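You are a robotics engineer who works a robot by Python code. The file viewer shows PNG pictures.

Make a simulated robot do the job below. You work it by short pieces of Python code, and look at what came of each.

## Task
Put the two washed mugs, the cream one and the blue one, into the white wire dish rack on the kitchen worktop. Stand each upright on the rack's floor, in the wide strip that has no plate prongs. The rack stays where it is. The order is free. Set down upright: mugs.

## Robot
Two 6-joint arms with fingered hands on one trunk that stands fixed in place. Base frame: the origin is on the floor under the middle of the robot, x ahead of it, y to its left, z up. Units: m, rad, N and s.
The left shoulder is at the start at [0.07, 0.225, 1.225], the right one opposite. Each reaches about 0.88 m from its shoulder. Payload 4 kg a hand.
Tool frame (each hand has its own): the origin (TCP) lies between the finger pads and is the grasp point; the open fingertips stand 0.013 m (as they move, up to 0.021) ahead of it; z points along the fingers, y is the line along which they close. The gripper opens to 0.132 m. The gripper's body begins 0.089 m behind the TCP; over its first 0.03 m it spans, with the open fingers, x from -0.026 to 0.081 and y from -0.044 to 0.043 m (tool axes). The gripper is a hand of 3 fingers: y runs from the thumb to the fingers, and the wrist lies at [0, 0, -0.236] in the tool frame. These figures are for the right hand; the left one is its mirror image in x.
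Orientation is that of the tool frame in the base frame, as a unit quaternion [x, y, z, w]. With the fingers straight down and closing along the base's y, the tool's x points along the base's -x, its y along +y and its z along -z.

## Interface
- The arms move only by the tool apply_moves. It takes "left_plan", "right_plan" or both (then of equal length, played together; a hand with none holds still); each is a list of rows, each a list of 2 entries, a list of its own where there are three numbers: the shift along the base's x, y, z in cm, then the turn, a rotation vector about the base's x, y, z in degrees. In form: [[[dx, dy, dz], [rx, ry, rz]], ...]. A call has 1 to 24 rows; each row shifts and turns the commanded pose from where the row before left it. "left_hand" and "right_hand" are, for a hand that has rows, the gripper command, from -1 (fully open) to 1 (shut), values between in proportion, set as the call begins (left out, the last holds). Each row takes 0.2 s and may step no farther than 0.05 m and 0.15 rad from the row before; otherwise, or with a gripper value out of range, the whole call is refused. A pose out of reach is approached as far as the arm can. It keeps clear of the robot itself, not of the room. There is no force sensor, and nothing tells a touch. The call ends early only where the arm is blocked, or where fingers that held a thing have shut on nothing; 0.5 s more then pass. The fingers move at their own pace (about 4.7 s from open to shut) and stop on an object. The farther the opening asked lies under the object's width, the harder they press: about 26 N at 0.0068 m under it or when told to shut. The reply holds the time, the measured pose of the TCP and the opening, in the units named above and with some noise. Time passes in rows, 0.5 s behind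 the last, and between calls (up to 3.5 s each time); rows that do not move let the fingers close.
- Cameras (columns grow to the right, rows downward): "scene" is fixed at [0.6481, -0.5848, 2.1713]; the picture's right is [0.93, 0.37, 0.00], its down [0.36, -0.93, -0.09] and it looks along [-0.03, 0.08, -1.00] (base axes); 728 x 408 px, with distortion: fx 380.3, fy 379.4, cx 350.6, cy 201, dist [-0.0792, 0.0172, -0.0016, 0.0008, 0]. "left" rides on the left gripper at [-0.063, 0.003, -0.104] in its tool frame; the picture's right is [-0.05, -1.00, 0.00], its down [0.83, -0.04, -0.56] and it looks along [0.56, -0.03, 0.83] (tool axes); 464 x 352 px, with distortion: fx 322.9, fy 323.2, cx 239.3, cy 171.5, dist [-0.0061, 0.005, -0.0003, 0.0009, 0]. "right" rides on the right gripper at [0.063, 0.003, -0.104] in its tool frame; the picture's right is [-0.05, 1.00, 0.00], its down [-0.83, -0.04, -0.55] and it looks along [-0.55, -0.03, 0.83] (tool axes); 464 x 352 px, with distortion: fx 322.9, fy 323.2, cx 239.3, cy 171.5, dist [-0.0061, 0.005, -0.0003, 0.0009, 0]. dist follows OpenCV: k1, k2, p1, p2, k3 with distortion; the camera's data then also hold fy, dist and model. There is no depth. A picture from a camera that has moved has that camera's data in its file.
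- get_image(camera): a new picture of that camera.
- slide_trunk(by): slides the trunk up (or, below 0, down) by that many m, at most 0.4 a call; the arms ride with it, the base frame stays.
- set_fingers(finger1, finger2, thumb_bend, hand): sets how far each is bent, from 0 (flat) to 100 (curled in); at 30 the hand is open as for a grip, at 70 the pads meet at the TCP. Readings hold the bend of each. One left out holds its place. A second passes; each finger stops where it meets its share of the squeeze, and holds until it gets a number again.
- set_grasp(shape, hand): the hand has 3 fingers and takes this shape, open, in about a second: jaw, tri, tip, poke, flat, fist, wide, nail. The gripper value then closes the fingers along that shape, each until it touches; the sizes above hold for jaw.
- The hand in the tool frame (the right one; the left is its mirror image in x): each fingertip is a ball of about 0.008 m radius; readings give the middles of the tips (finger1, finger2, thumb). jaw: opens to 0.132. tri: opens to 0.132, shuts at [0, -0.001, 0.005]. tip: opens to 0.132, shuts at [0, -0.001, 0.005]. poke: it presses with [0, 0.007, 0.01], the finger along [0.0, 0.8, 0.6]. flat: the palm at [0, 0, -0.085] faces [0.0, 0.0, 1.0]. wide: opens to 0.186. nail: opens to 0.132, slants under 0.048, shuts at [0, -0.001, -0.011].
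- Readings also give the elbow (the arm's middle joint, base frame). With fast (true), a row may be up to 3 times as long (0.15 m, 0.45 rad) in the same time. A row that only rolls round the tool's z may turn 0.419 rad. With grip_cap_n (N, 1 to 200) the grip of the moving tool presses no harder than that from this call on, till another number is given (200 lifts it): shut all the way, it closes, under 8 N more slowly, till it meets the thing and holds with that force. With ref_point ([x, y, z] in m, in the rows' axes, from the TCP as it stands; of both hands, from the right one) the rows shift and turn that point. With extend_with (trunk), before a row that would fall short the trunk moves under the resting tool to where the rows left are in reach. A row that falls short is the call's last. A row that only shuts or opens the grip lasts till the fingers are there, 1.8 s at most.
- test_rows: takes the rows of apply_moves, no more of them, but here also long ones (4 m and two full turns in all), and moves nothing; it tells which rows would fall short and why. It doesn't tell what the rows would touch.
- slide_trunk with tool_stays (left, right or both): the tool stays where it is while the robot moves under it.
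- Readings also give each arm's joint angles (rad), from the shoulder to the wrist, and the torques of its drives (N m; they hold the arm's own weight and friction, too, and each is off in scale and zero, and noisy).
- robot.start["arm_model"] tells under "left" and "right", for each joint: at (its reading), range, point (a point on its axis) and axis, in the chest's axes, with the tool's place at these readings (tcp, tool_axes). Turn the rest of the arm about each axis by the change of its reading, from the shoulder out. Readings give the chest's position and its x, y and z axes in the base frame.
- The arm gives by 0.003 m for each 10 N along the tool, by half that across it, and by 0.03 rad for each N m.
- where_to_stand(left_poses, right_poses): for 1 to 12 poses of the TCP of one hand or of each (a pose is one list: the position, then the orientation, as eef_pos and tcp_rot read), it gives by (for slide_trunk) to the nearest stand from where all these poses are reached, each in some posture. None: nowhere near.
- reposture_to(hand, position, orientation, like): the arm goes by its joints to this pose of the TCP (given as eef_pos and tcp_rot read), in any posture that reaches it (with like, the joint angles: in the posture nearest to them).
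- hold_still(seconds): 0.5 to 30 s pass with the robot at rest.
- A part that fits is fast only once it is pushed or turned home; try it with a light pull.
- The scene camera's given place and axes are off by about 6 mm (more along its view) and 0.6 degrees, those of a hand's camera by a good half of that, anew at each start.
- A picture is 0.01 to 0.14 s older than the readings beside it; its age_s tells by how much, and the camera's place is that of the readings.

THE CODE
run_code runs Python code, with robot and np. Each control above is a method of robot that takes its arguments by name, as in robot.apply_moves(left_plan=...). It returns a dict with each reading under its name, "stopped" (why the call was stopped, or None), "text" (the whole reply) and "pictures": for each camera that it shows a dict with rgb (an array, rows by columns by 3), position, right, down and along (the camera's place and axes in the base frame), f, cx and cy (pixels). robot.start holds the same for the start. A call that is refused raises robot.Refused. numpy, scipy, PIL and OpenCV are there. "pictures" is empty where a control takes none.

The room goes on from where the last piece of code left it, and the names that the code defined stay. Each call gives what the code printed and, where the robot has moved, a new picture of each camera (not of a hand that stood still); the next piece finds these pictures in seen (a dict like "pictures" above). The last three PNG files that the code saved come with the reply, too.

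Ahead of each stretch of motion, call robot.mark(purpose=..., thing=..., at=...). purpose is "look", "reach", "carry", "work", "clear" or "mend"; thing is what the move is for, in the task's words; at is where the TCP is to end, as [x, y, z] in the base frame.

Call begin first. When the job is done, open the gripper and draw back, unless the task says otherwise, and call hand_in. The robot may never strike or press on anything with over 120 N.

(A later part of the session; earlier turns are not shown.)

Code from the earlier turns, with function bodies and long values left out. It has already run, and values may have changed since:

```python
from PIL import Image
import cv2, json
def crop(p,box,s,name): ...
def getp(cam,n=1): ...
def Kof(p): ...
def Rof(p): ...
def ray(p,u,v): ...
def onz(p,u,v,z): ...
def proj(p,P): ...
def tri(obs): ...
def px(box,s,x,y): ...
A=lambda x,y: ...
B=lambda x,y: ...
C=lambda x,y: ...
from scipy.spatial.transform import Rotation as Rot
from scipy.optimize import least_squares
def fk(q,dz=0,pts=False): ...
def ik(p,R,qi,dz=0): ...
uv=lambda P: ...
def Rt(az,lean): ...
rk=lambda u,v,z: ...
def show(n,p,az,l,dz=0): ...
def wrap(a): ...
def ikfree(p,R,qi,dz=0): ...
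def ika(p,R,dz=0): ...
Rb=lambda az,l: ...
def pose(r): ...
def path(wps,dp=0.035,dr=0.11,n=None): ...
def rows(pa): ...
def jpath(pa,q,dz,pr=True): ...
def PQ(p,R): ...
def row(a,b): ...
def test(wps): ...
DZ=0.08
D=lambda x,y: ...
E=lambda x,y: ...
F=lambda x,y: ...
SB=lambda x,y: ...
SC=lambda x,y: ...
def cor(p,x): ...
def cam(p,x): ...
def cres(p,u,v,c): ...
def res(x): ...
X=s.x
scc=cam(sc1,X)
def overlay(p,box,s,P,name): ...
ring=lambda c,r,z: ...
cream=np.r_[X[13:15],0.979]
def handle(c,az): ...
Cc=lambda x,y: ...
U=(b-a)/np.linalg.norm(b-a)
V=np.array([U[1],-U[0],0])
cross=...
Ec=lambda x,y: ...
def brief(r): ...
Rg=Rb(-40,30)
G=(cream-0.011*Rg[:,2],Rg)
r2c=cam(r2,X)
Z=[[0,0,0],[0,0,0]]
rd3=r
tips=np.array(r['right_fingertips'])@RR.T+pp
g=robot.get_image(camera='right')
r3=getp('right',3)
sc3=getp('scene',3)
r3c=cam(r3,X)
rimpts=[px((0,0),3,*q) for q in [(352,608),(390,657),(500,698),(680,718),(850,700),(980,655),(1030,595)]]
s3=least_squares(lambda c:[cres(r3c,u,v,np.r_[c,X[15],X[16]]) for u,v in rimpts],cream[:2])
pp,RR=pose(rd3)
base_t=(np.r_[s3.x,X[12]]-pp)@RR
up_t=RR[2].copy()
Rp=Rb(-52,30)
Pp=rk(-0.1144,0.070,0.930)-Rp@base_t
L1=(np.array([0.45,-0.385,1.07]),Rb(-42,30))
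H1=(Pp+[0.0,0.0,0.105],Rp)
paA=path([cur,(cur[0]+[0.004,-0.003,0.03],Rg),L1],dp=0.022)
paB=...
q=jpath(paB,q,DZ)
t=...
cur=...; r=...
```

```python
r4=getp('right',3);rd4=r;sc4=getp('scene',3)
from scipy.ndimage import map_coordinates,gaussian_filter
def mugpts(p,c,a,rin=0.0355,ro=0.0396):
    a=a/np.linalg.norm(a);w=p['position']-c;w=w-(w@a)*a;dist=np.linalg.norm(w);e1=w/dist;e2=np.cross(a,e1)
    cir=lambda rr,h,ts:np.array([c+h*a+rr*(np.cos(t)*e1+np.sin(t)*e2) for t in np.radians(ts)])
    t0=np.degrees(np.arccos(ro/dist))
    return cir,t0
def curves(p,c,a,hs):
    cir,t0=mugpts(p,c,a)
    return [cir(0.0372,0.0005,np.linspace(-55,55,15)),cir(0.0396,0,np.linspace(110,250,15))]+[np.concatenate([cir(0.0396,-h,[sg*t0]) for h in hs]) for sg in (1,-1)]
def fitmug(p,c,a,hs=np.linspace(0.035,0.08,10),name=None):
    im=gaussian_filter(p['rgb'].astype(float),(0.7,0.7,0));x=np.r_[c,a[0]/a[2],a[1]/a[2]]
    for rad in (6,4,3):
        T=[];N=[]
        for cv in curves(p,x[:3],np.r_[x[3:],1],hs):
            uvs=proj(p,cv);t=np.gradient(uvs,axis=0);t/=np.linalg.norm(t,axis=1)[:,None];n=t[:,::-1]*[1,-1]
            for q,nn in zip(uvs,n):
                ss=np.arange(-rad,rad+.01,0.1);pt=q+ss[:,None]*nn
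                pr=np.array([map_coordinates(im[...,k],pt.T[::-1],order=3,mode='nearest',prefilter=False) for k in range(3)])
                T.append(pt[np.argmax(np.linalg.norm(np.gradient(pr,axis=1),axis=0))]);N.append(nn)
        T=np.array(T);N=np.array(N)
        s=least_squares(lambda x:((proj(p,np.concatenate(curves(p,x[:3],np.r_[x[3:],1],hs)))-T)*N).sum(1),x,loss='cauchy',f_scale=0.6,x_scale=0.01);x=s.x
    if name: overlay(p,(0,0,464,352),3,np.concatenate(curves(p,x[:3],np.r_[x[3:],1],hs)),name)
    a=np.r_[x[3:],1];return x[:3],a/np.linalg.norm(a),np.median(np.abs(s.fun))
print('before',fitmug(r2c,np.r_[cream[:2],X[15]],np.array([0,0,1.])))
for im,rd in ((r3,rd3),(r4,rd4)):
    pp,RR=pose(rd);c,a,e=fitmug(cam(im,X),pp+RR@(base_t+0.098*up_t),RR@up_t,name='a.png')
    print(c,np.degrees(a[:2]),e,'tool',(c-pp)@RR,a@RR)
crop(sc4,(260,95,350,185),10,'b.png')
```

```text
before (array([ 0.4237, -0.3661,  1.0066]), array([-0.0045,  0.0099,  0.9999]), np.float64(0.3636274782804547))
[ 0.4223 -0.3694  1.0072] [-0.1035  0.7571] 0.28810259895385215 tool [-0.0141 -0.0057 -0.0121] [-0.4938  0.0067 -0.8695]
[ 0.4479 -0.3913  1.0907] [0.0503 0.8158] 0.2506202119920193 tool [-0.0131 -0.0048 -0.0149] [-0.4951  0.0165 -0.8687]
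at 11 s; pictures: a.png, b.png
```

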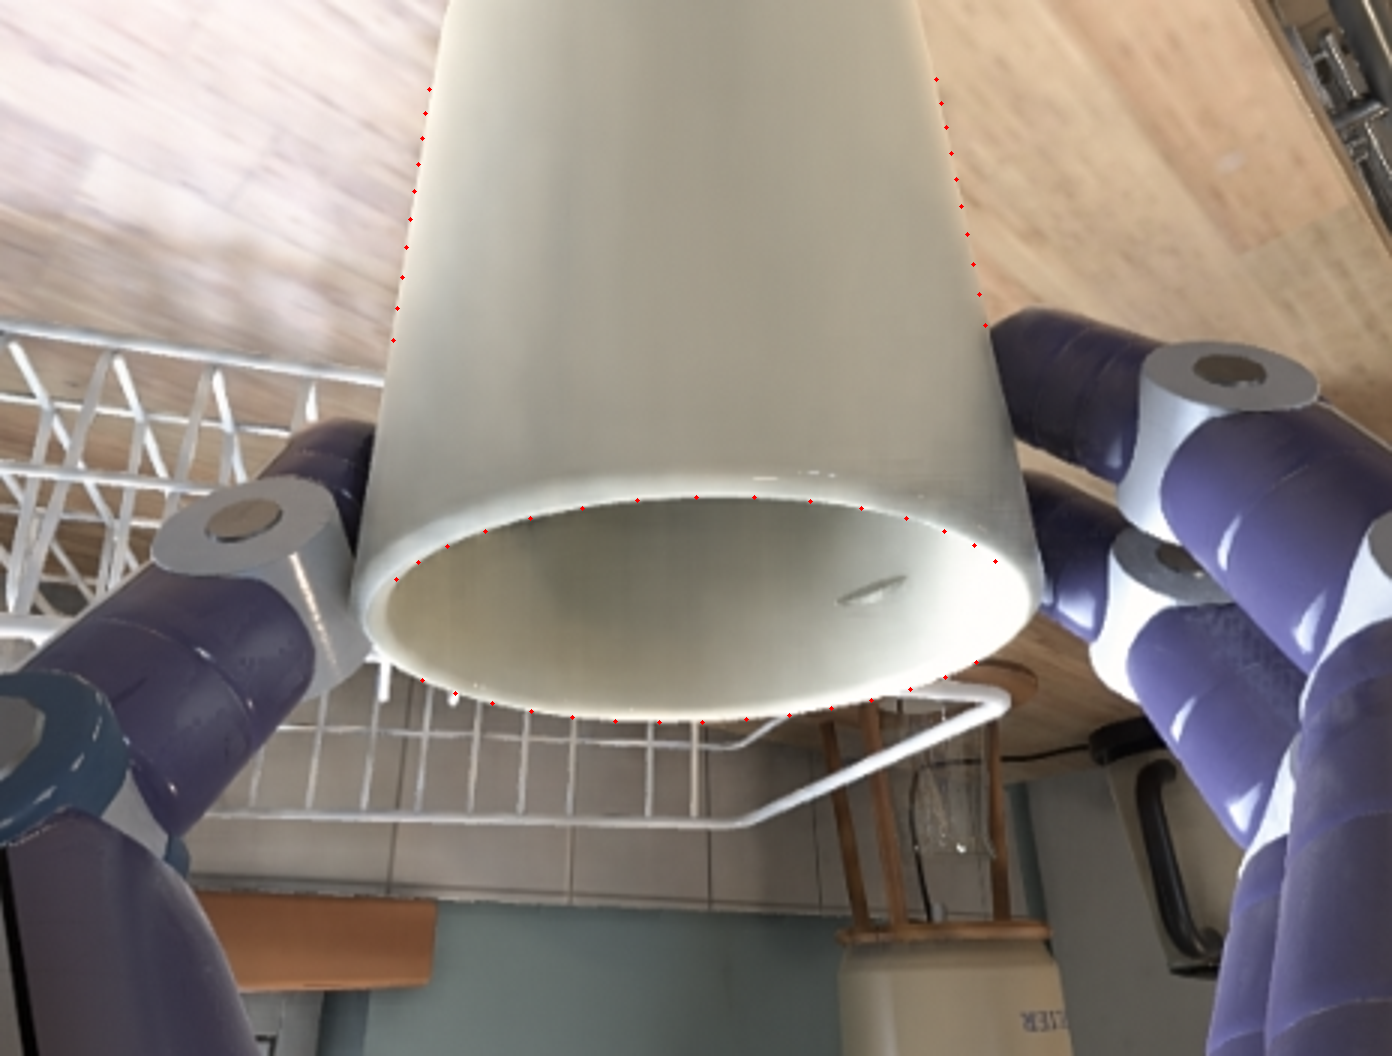

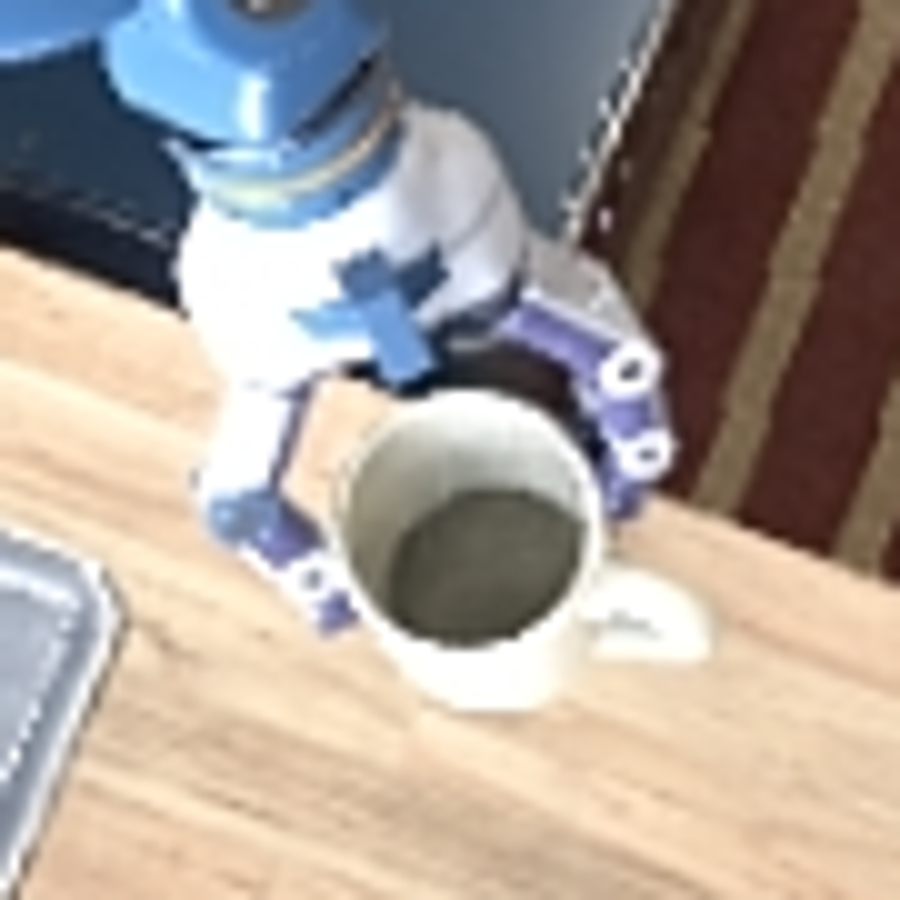

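```python
r4c=cam(r4,X)
print('sill',tri([(r4c,*px((0,0),3,436,935)),(scc,329,357)]))
paB=path([L1,(np.array([0.497,-0.45,1.132]),Rb(-45,30)),(np.array([0.54,-0.60,1.145]),Rb(-48,30)),(Pp+[0.008,0.05,0.122],Rb(-51,30)),(Pp+[0,0,0.095],Rp)],dp=0.032)
t=robot.test_rows(right_plan=rows(paB))['text'];print(t)
if 'every row' in t:
    r=robot.apply_moves(right_plan=rows(paB));brief(r);cur=(Pp+[0,0,0.095],Rp)
r5=getp('right',3);rd5=r;sc5=getp('scene',3)
pp,RR=pose(r);c,a,e=fitmug(cam(r5,X),pp+RR@(base_t+0.098*up_t),RR@up_t)
print(c,uv(c),np.degrees(a[:2]),e,'tool',(c-pp)@RR,a@RR)
grid=[rk(cc[0],v,z) for cc in cross for v,z in ((0,0.928),(0.085,0.928),(-0.1025,0.928),(0.15,0.928))]+[rk(cc[0]+0.004,-0.004,1.004) for cc in cross[:10]]+[rk(u,0.157,1.031) for u in np.linspace(-0.2,0.2,21)]
overlay(cam(r5,X),(0,0,464,352),3,grid,'a.png')
overlay(cam(sc5,X),(225,220,345,340),8,ring(c,0.04,c[2]),'b.png')
```

```text
sill (array([ 0.7268, -0.9225,  1.0907]), [array([ 0.2, -0. ]), array([-0.2,  0. ])])
every row is in reach
right fingertips at the last pose, as now bent (base frame): [[0.543, -0.795, 1.097], [0.557, -0.811, 1.109], [0.482, -0.856, 1.103]]
None {'time_s': 15.6, 'right_eef_pos': [0.5236, -0.8283, 1.1065], 'right_tcp_rot': [0.421, 0.869, -0.113, 0.234], 'right_finger_gap': 0.0676, 'right_shape': 'jaw', 'right_bend': [53.0, 52.0, 47.0], 'right_fingertips': [[0.0116, 0.0366, 0.005], [-0.0119, 0.0384, 0.0052], [-0.0005, -0.0487, 0.0037]], 'right_joint angles': [2.096, 1.004, 0.0, 0.578, -0.504, -0.792, -1.457], 'right_joint torques': [8.75, -9.6, -0.9, -5.81, -0.27, 0.88, -0.39], 'right_elbow': [0.2346, -0.4958, 1.3679], 'chest position': [0.0087, -0.0001, 1.3047]}
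[ 0.522  -0.8349  1.1259] [-0.114   0.0724] [0.5411 0.7145] 0.18205666539619608 tool [-0.0134 -0.0053 -0.0147] [-0.4984  0.0158 -0.8668]
at 16 s; pictures: scene, right, a.png, b.png
```

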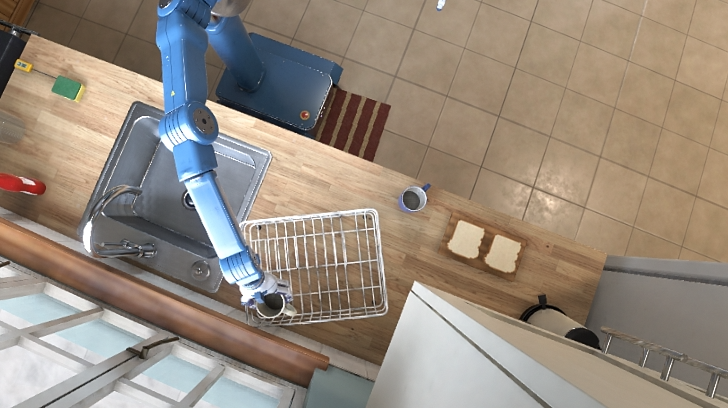

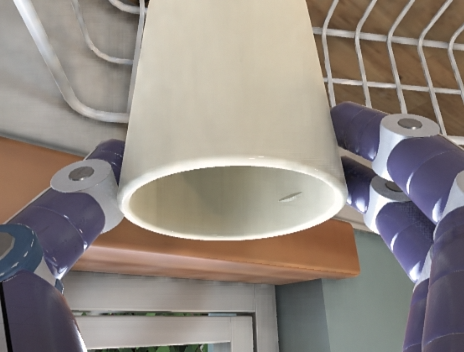

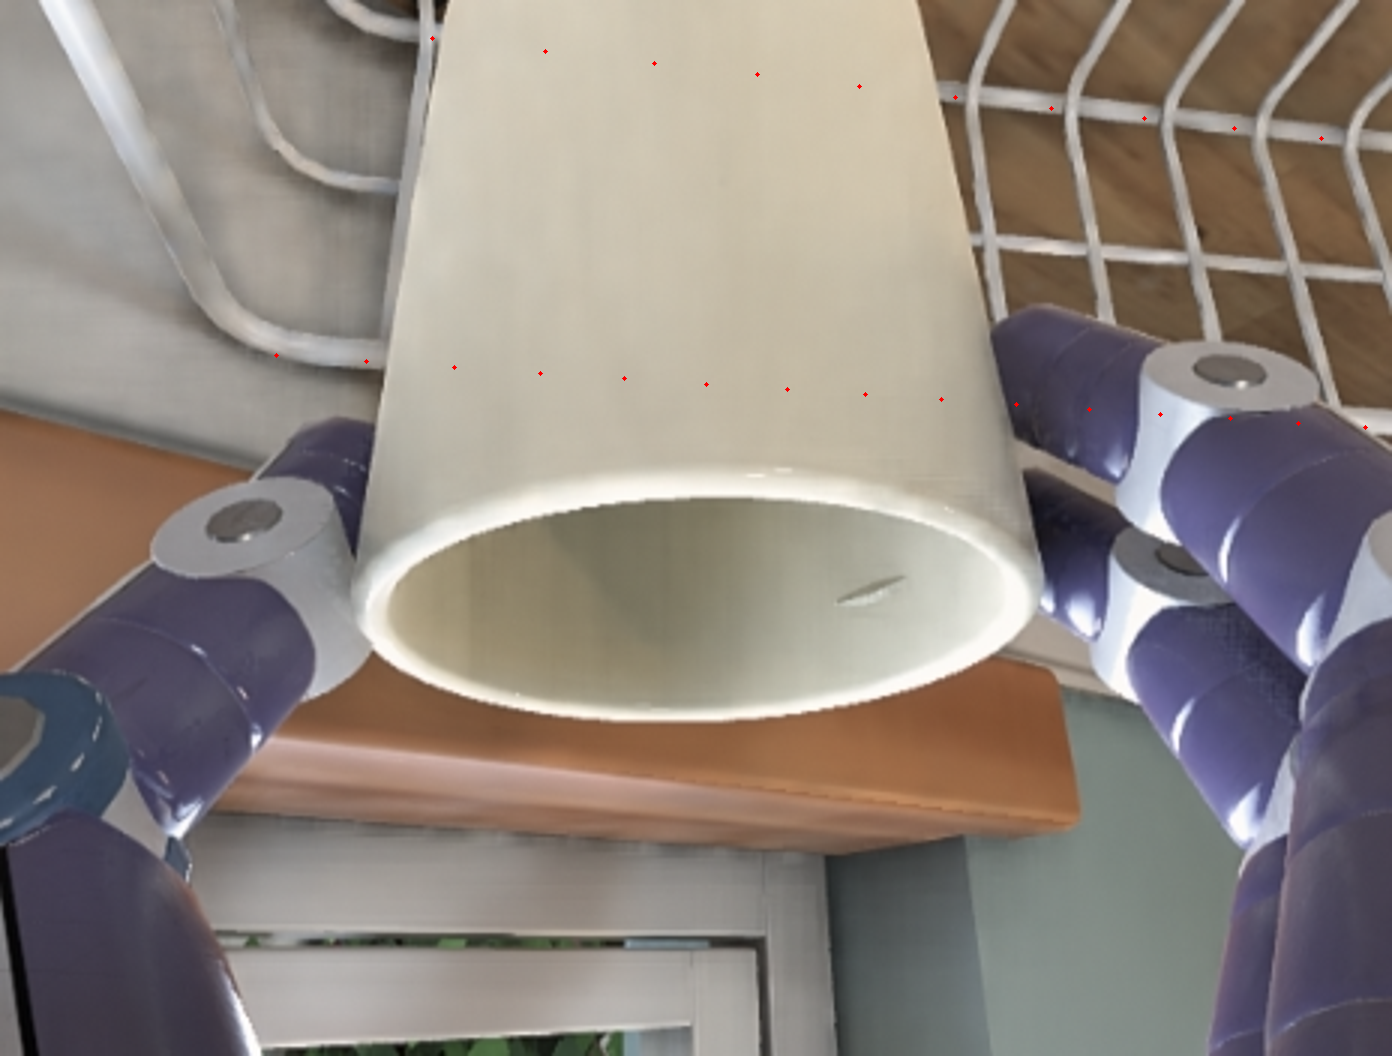

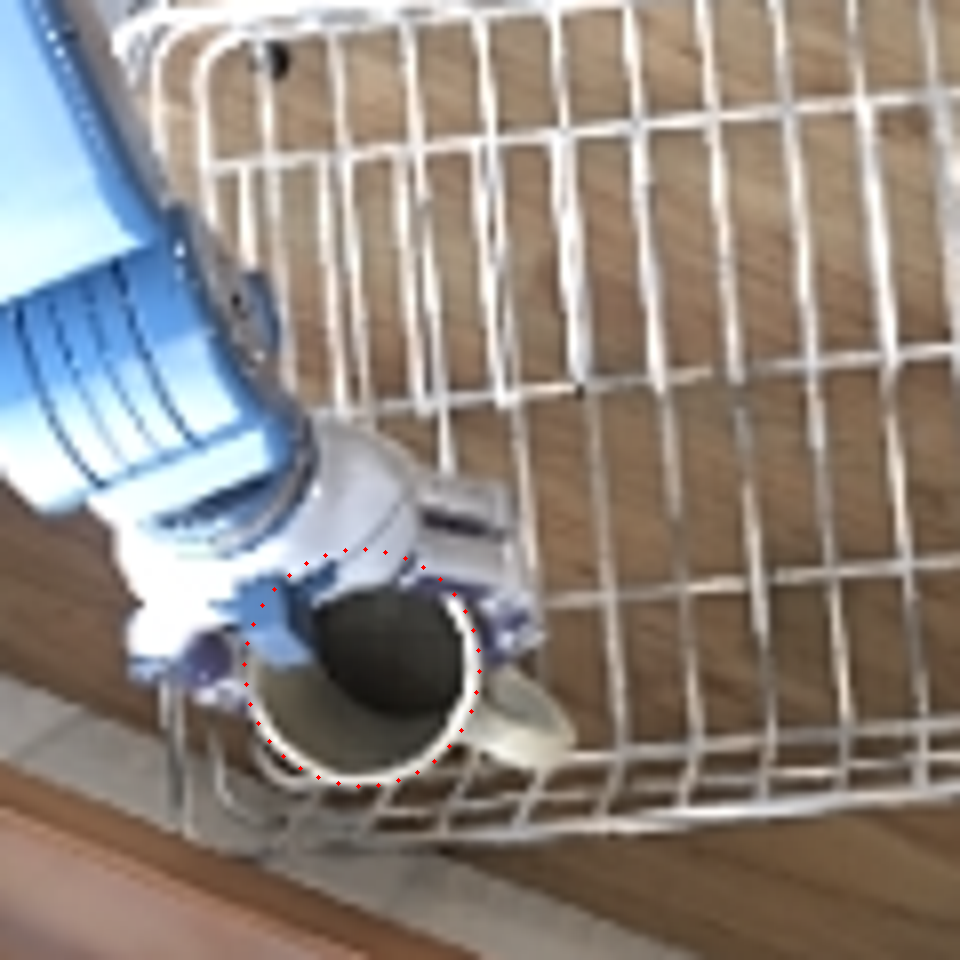

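```python
dzs=np.array([0.8,1.6,2.0,1.9,1.4,0.9,0.5,0.3,0.15]);print(dzs.sum())
sh=0.003*U-0.001*V
rw=[[[sh[0]*100*d/dzs.sum(),sh[1]*100*d/dzs.sum(),-d],[0,0,0]] for d in dzs]
r=robot.apply_moves(right_plan=rw);brief(r);cur=(cur[0]+sh-[0,0,dzs.sum()/100],cur[1]);print(cur[0])
r6=getp('right',3);rd6=r;sc6=getp('scene',3)
pp,RR=pose(r);c,a,e=fitmug(cam(r6,X),pp+RR@(base_t+0.098*up_t),RR@up_t)
print(c,uv(c),np.degrees(a[:2]),e,'tool',(c-pp)@RR,a@RR)
overlay(cam(r6,X),(0,0,464,352),3,grid,'a.png')
overlay(cam(sc6,X),(225,220,345,340),8,ring(c,0.04,c[2]),'b.png')
```

```text
9.55
None {'time_s': 17.8, 'right_eef_pos': [0.5244, -0.8259, 1.0114], 'right_tcp_rot': [0.421, 0.868, -0.113, 0.235], 'right_finger_gap': 0.0676, 'right_shape': 'jaw', 'right_bend': [53.0, 52.0, 47.0], 'right_fingertips': [[0.0116, 0.0366, 0.005], [-0.0119, 0.0384, 0.0052], [-0.0005, -0.0487, 0.0037]], 'right_joint angles': [1.766, 0.97, 0.0, 0.503, -0.171, -0.651, -1.562], 'right_joint torques': [8.53, -3.9, -0.26, -5.15, -0.23, 0.63, -0.33], 'right_elbow': [0.2564, -0.4891, 1.3127], 'chest position': [0.0083, 0.0002, 1.3047]}
[ 0.5236 -0.822   1.0104]
[ 0.5221 -0.8321  1.0314] [-0.1126  0.0699] [0.1376 0.8939] 0.1892216271710356 tool [-0.0131 -0.0056 -0.0155] [-0.4944  0.0133 -0.8691]
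Traceback (most recent call last):
  File "code24", line 9, in <module>
    overlay(cam(r6,X),(0,0,464,352),3,grid,'a.png')
    ~~~~~~~^^^^^^^^^^^^^^^^^^^^^^^^^^^^^^^^^^^^^^^^
  File "code15", line 41, in overlay
    for u,v in proj(p,P): cv2.circle(im,(int((u+.5-box[0])*s),int((v+.5-box[1])*s)),2,(255,0,0),-1)
                          ~~~~~~~~~~^^^^^^^^^^^^^^^^^^^^^^^^^^^^^^^^^^^^^^^^^^^^^^^^^^^^^^^^^^^^^^^
cv2.error: OpenCV(4.12.0) :-1: error: (-5:Bad argument) in function 'circle'
> Overload resolution failed:
>  - Can't parse 'center'. Sequence item with index 0 has a wrong type
>  - Can't parse 'center'. Sequence item with index 0 has a wrong type
at 18 s; pictures: scene, right
```

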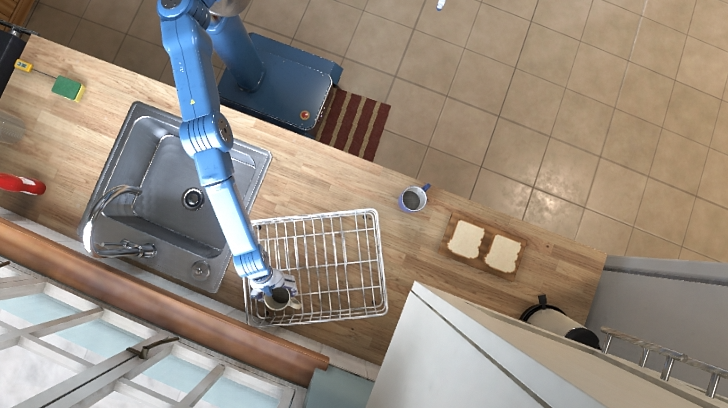

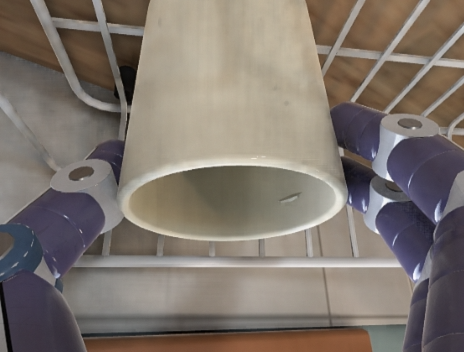

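```python
def overlay(p,box,s,P,name):
    im=np.array(Image.fromarray(p['rgb']).crop(box).resize(((box[2]-box[0])*s,(box[3]-box[1])*s),Image.BICUBIC))
    for u,v in proj(p,P):
        if abs(u)<2000 and abs(v)<2000: cv2.circle(im,(int((u+.5-box[0])*s),int((v+.5-box[1])*s)),2,(255,0,0),-1)
    Image.fromarray(im).save(name)
crop(r5,(300,0,464,120),7,'a.png');crop(r6,(300,0,464,150),7,'b.png')
def shift(a,b,box):
    f=lambda p:cv2.cvtColor(p['rgb'],cv2.COLOR_RGB2GRAY).astype(np.float32)[box[1]:box[3],box[0]:box[2]]
    return cv2.findTransformECC(f(a),f(b),np.eye(2,3,dtype=np.float32),cv2.MOTION_TRANSLATION)[1][:,2]
for n,im in (('r3',r3),('r4',r4),('r6',r6)): print(n,shift(r5,im,(270,185,310,210)),shift(r5,im,(395,112,440,135)),shift(r5,im,(60,160,105,185)))
overlay(cam(sc6,X),(225,220,345,340),8,ring(c,0.04,c[2]),'c.png')
```

```text
Traceback (most recent call last):
  File "code25", line 11, in <module>
    for n,im in (('r3',r3),('r4',r4),('r6',r6)): print(n,shift(r5,im,(270,185,310,210)),shift(r5,im,(395,112,440,135)),shift(r5,im,(60,160,105,185)))
                                                                                        ~~~~~^^^^^^^^^^^^^^^^^^^^^^^^^
  File "code25", line 10, in shift
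    return cv2.findTransformECC(f(a),f(b),np.eye(2,3,dtype=np.float32),cv2.MOTION_TRANSLATION)[1][:,2]
           ~~~~~~~~~~~~~~~~~~~~^^^^^^^^^^^^^^^^^^^^^^^^^^^^^^^^^^^^^^^^^^^^^^^^^^^^^^^^^^^^^^^
cv2.error: OpenCV(4.12.0) /io/opencv/modules/video/src/ecc.cpp:589: error: (-7:Iterations do not converge) The algorithm stopped before its convergence. The correlation is going to be minimized. Images may be uncorrelated or non-overlapped in function 'findTransformECC'
at 18 s; pictures: a.png, b.png
```

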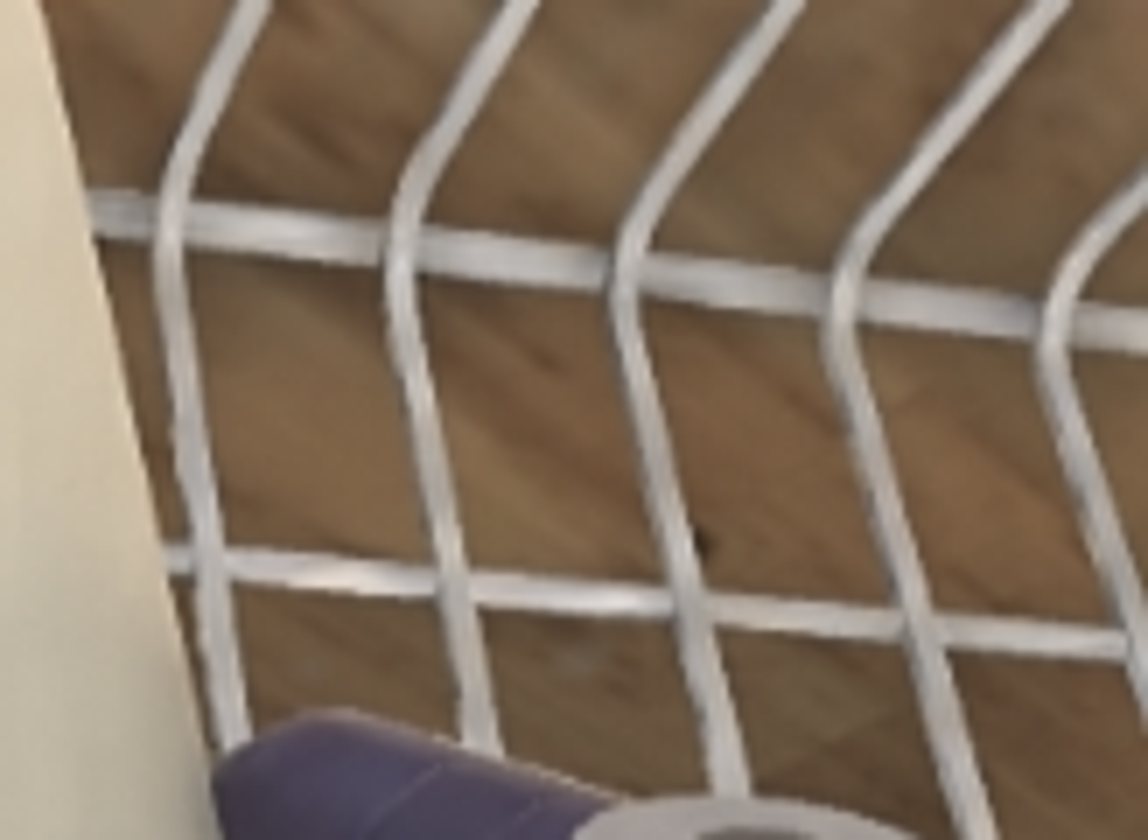

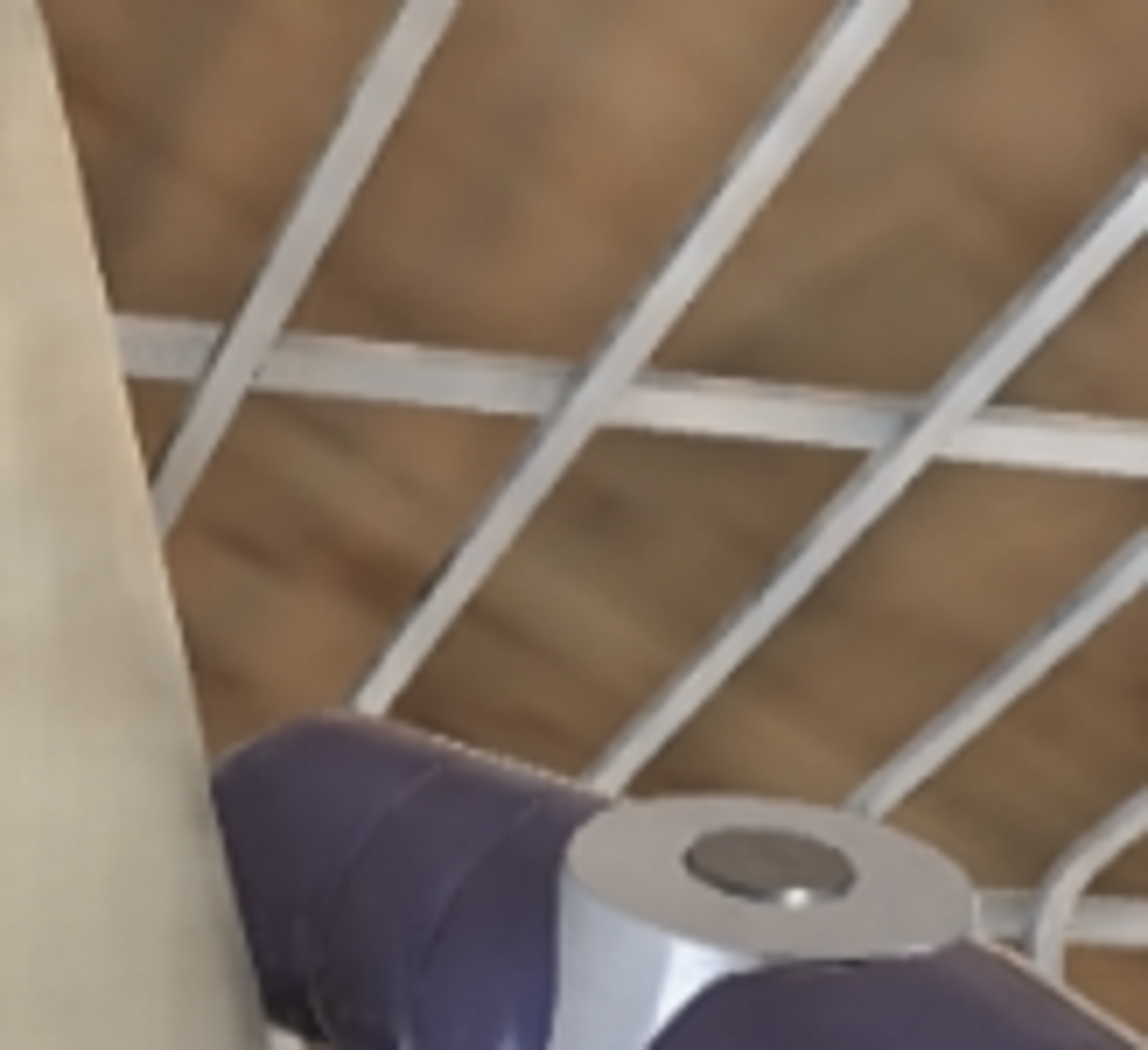

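```python
r6c=cam(r6,X);r5c=cam(r5,X)
for z in (0.924,0.928,0.932):
    print(z,[uv(onz(r6c,*px((300,0),7,*q),z)) for q in [(430,5),(245,355),(872,5),(592,395),(935,428),(1143,565),(1143,812)]],uv(onz(r6c,101,20,z)))
    print('   r5',[uv(onz(r5c,*px((300,0),7,*q),z))[0].round(4) for q in [(252,5),(521,5),(786,5),(1048,5)]])
for n,im in (('r3',r3),('r4',r4),('r6',r6)): print(n,shift(r5,im,(270,185,310,210)))
print(tri([(r5c,*px((300,0),7,842,298)),(r6c,*px((300,0),7,1052,918))]),tri([(r5c,*px((300,0),7,1056,322)),(r6c,*px((300,0),7,1052,918))]))
overlay(r6c,(0,0,464,352),3,grid,'a.png')
overlay(cam(sc6,X),(225,220,345,340),8,ring(c,0.04,c[2]),'c.png')
```

```text
0.924 [array([-0.0486,  0.055 ]), array([-0.0486,  0.0872]), array([-0.0169,  0.0509]), array([-0.0169,  0.0877]), array([0.0156, 0.0876]), array([0.0476, 0.1011]), array([0.0783, 0.1372])] [-0.1784  0.083 ]
   r5 [np.float64(-0.0203), np.float64(0.0112), np.float64(0.0424), np.float64(0.0734)]
0.928 [array([-0.0507,  0.0524]), array([-0.0508,  0.0837]), array([-0.0199,  0.0484]), array([-0.0199,  0.0842]), array([0.0117, 0.084 ]), array([0.0428, 0.0972]), array([0.0727, 0.1323])] [-0.177   0.0796]
   r5 [np.float64(-0.0221), np.float64(0.0089), np.float64(0.0396), np.float64(0.0701)]
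0.932 [array([-0.0529,  0.0497]), array([-0.0529,  0.0802]), array([-0.0229,  0.0459]), array([-0.023 ,  0.0807]), array([0.0077, 0.0805]), array([0.0381, 0.0934]), array([0.0671, 0.1275])] [-0.1757  0.0762]
   r5 [np.float64(-0.0239), np.float64(0.0066), np.float64(0.0367), np.float64(0.0667)]
r3 [-1.1603  0.558 ]
r4 [0.6314 1.1057]
r6 [0.7794 0.0923]
(array([ 0.7158, -0.8141,  0.9351]), [array([ 0.2, -0.1]), array([-0.2,  0.1])]) (array([ 0.7503, -0.8125,  0.9225]), [array([-14.1,   2.4]), array([16.2, -0.8])])
at 18 s; pictures: a.png, c.png
```

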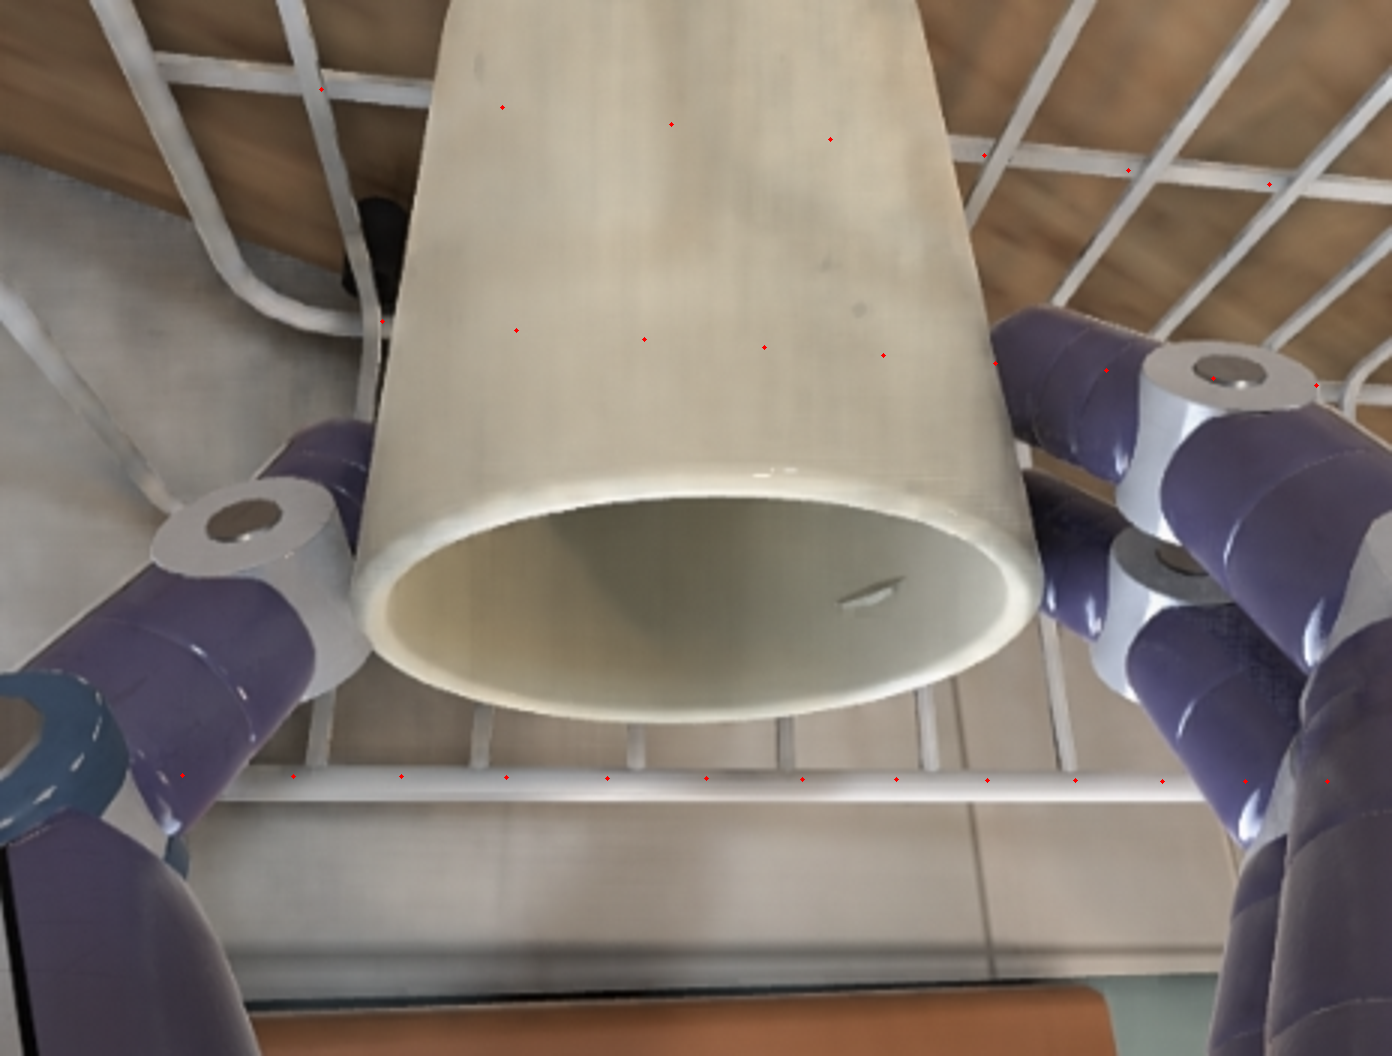

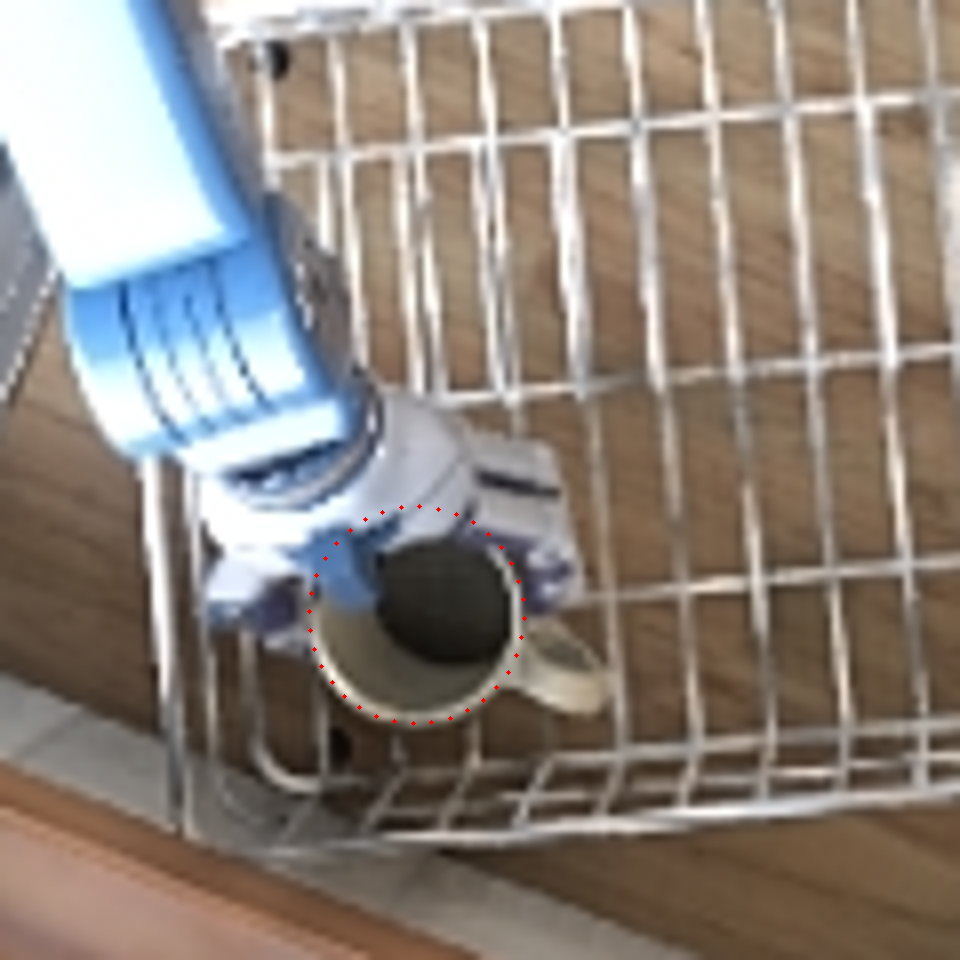

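```python
up1=(cur[0]+[-0.012,0.018,0.07],cur[1])
robot.mark(purpose='clear',thing='the cream mug',at=up1[0].round(3).tolist())
r=robot.apply_moves(right_plan=[Z],right_hand=-0.62);brief(r)
r7=getp('right',3);rd7=r
c,a,e=fitmug(cam(r7,X),c,a)
print(c,uv(c),np.degrees(a[:2]),e)
blue=np.r_[X[17:19],0.980]
Rg2=Rt(12,45);G2=(blue-0.005*Rg2[:,2],Rg2)
Rr=lambda az,l,ro:Rt(az,l)@Rot.from_euler('z',ro,degrees=True).as_matrix()
W2=(G2[0]+[-0.025,-0.008,0.095],Rg2)
paC=path([cur,(cur[0]+[-0.005,0.007,0.035],cur[1]),up1,(np.array([0.545,-0.74,1.125]),Rr(-44,31,-155)),(np.array([0.66,-0.56,1.135]),Rr(-18,36,-78)),W2],dp=0.035,dr=0.125)
q=jpath(paC,np.array(r['right_joint angles']),DZ)
```

```text
None {'time_s': 19.3, 'right_eef_pos': [0.5242, -0.8257, 1.0111], 'right_tcp_rot': [0.422, 0.868, -0.114, 0.235], 'right_finger_gap': 0.1073, 'right_shape': 'jaw', 'right_bend': [38.0, 38.0, 38.0], 'right_fingertips': [[0.0123, 0.0611, 0.0053], [-0.0117, 0.0606, 0.0055], [-0.0005, -0.0631, 0.0041]], 'right_joint angles': [1.761, 0.969, 0.0, 0.501, -0.168, -0.651, -1.562], 'right_joint torques': [7.94, -3.44, -0.26, -4.81, -0.06, 0.4, -0.37], 'right_elbow': [0.2566, -0.4916, 1.3125], 'chest position': [0.0078, -0.001, 1.3071]}
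[ 0.5225 -0.8328  1.0303] [-0.1126  0.0707] [-0.1892  0.2617] 0.17441429038667505
23 rows, max 3.6330398025483692 0.15993221415818407
[ 0.524 -0.822  1.01 ] [ 1.66  0.94  0.4  -0.08 -0.7  -1.57] 0.0
[ 0.522 -0.82   1.022] [ 1.77  0.95  0.49 -0.2  -0.68 -1.53] 0.0
[ 0.519 -0.815  1.044] [ 1.95  0.99  0.63 -0.42 -0.66 -1.44] 0.0
[ 0.512 -0.806  1.078] [ 2.2   1.04  0.8  -0.74 -0.68 -1.27] 0.0
[ 0.518 -0.786  1.101] [ 2.35  1.06  0.91 -0.93 -0.71 -1.08] 0.0
[ 0.534 -0.759  1.119] [ 2.45  1.05  1.01 -1.02 -0.73 -0.85] 0.0
[ 0.549 -0.734  1.126] [ 2.5   1.04  1.09 -1.07 -0.71 -0.61] 0.0
[ 0.562 -0.71   1.128] [ 2.52  1.02  1.16 -1.11 -0.68 -0.4 ] 0.0
[ 0.577 -0.686  1.13 ] [ 2.53  1.    1.22 -1.12 -0.64 -0.21] 0.0
[ 0.591 -0.663  1.132] [ 2.53  0.96  1.26 -1.12 -0.6  -0.04] 0.0
[ 0.606 -0.64   1.133] [ 2.51  0.92  1.29 -1.09 -0.56  0.12] 0.0
[ 0.62  -0.618  1.134] [ 2.49  0.88  1.31 -1.05 -0.52  0.24] 0.0
[ 0.635 -0.596  1.135] [ 2.47  0.83  1.32 -0.97 -0.48  0.34] 0.0
[ 0.649 -0.575  1.135] [ 2.44  0.78  1.32 -0.87 -0.45  0.41] 0.0
[ 0.663 -0.555  1.135] [ 2.41  0.73  1.3  -0.74 -0.42  0.45] 0.0
[ 0.677 -0.536  1.133] [ 2.37  0.69  1.28 -0.59 -0.4   0.46] 0.0
[ 0.691 -0.517  1.13 ] [ 2.33  0.64  1.25 -0.41 -0.39  0.45] 0.0
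[ 0.705 -0.499  1.124] [ 2.28  0.61  1.22 -0.22 -0.39  0.42] 0.0
[ 0.719 -0.481  1.117] [ 2.24  0.57  1.18 -0.02 -0.39  0.39] 0.0
[ 0.732 -0.463  1.109] [ 2.18  0.54  1.14  0.18 -0.4   0.36] 0.0
[ 0.746 -0.447  1.099] [ 2.13  0.51  1.1   0.37 -0.4   0.32] 0.0
[ 0.759 -0.43   1.089] [ 2.07  0.48  1.06  0.56 -0.41  0.3 ] 0.0
[ 0.768 -0.42   1.082] [ 2.03  0.46  1.03  0.68 -0.41  0.28] 0.0
[ 0.772 -0.415  1.079] [ 2.01  0.45  1.02  0.75 -0.42  0.27] 0.0
at 19 s; pictures: scene, right
```

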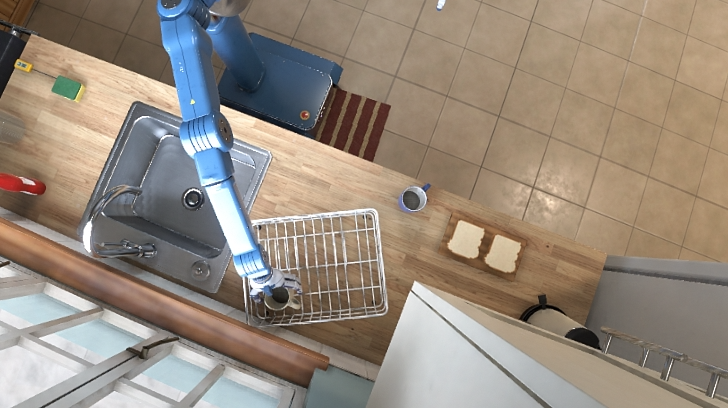

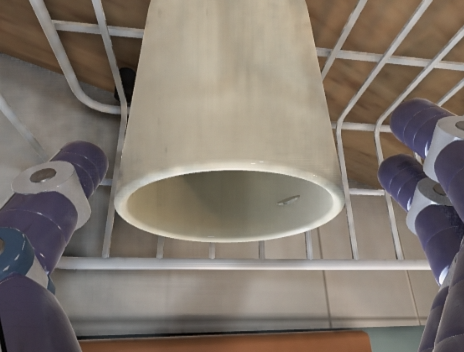

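```python
paC=path([cur,(cur[0]+[-0.005,0.007,0.035],cur[1]),up1,(np.array([0.545,-0.74,1.125]),Rr(-44,31,-155)),(np.array([0.66,-0.56,1.135]),Rr(-18,36,-78)),W2],dp=0.035,dr=0.125,n=26)
rw=rows(paC);jpath(paC,np.array(r['right_joint angles']),DZ,False)
t=robot.test_rows(right_plan=[row(cur,(paC[0][4],paC[1][4].as_matrix()))]+rw[4:])['text'];print(t)
if 'every row' in t:
    r=robot.apply_moves(right_plan=rw[:4]);print(r['stopped'])
    assert r['stopped'] is None
    robot.mark(purpose='reach',thing='the blue mug',at=G2[0].round(3).tolist())
    r=robot.apply_moves(right_plan=rw[4:],right_hand=-0.7);brief(r);cur=W2
r8=getp('right',3);rd8=r;sc8=getp('scene',3)
overlay(cam(r8,X),(0,0,464,352),3,np.r_[ring(blue,X[20],X[19]),handle(blue,64)],'a.png')
crop(sc8,(228,150,460,340),5,'b.png')
```

```text
26 rows, max 3.1762960460531686 0.13842419995427135
every row is in reach
right fingertips at the last pose, as now bent (base frame): [[0.795, -0.472, 1.084], [0.779, -0.476, 1.067], [0.76, -0.353, 1.077]]
None
None {'time_s': 26.3, 'right_eef_pos': [0.7678, -0.4135, 1.081], 'right_tcp_rot': [0.92, 0.097, 0.378, -0.041], 'right_finger_gap': 0.1116, 'right_shape': 'jaw', 'right_bend': [36.0, 36.0, 37.0], 'right_fingertips': [[0.0117, 0.0639, 0.0047], [-0.0131, 0.0651, 0.0046], [-0.0004, -0.0649, 0.0042]], 'right_joint angles': [2.079, 0.476, 0.0, 1.122, 0.763, -0.37, 0.222], 'right_joint torques': [11.53, -4.03, -0.22, -4.61, 0.05, 0.04, -0.37], 'right_elbow': [0.3364, -0.3742, 1.4202], 'chest position': [0.0108, 0.0004, 1.3056]}
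at 26 s; pictures: scene, right, a.png, b.png
```

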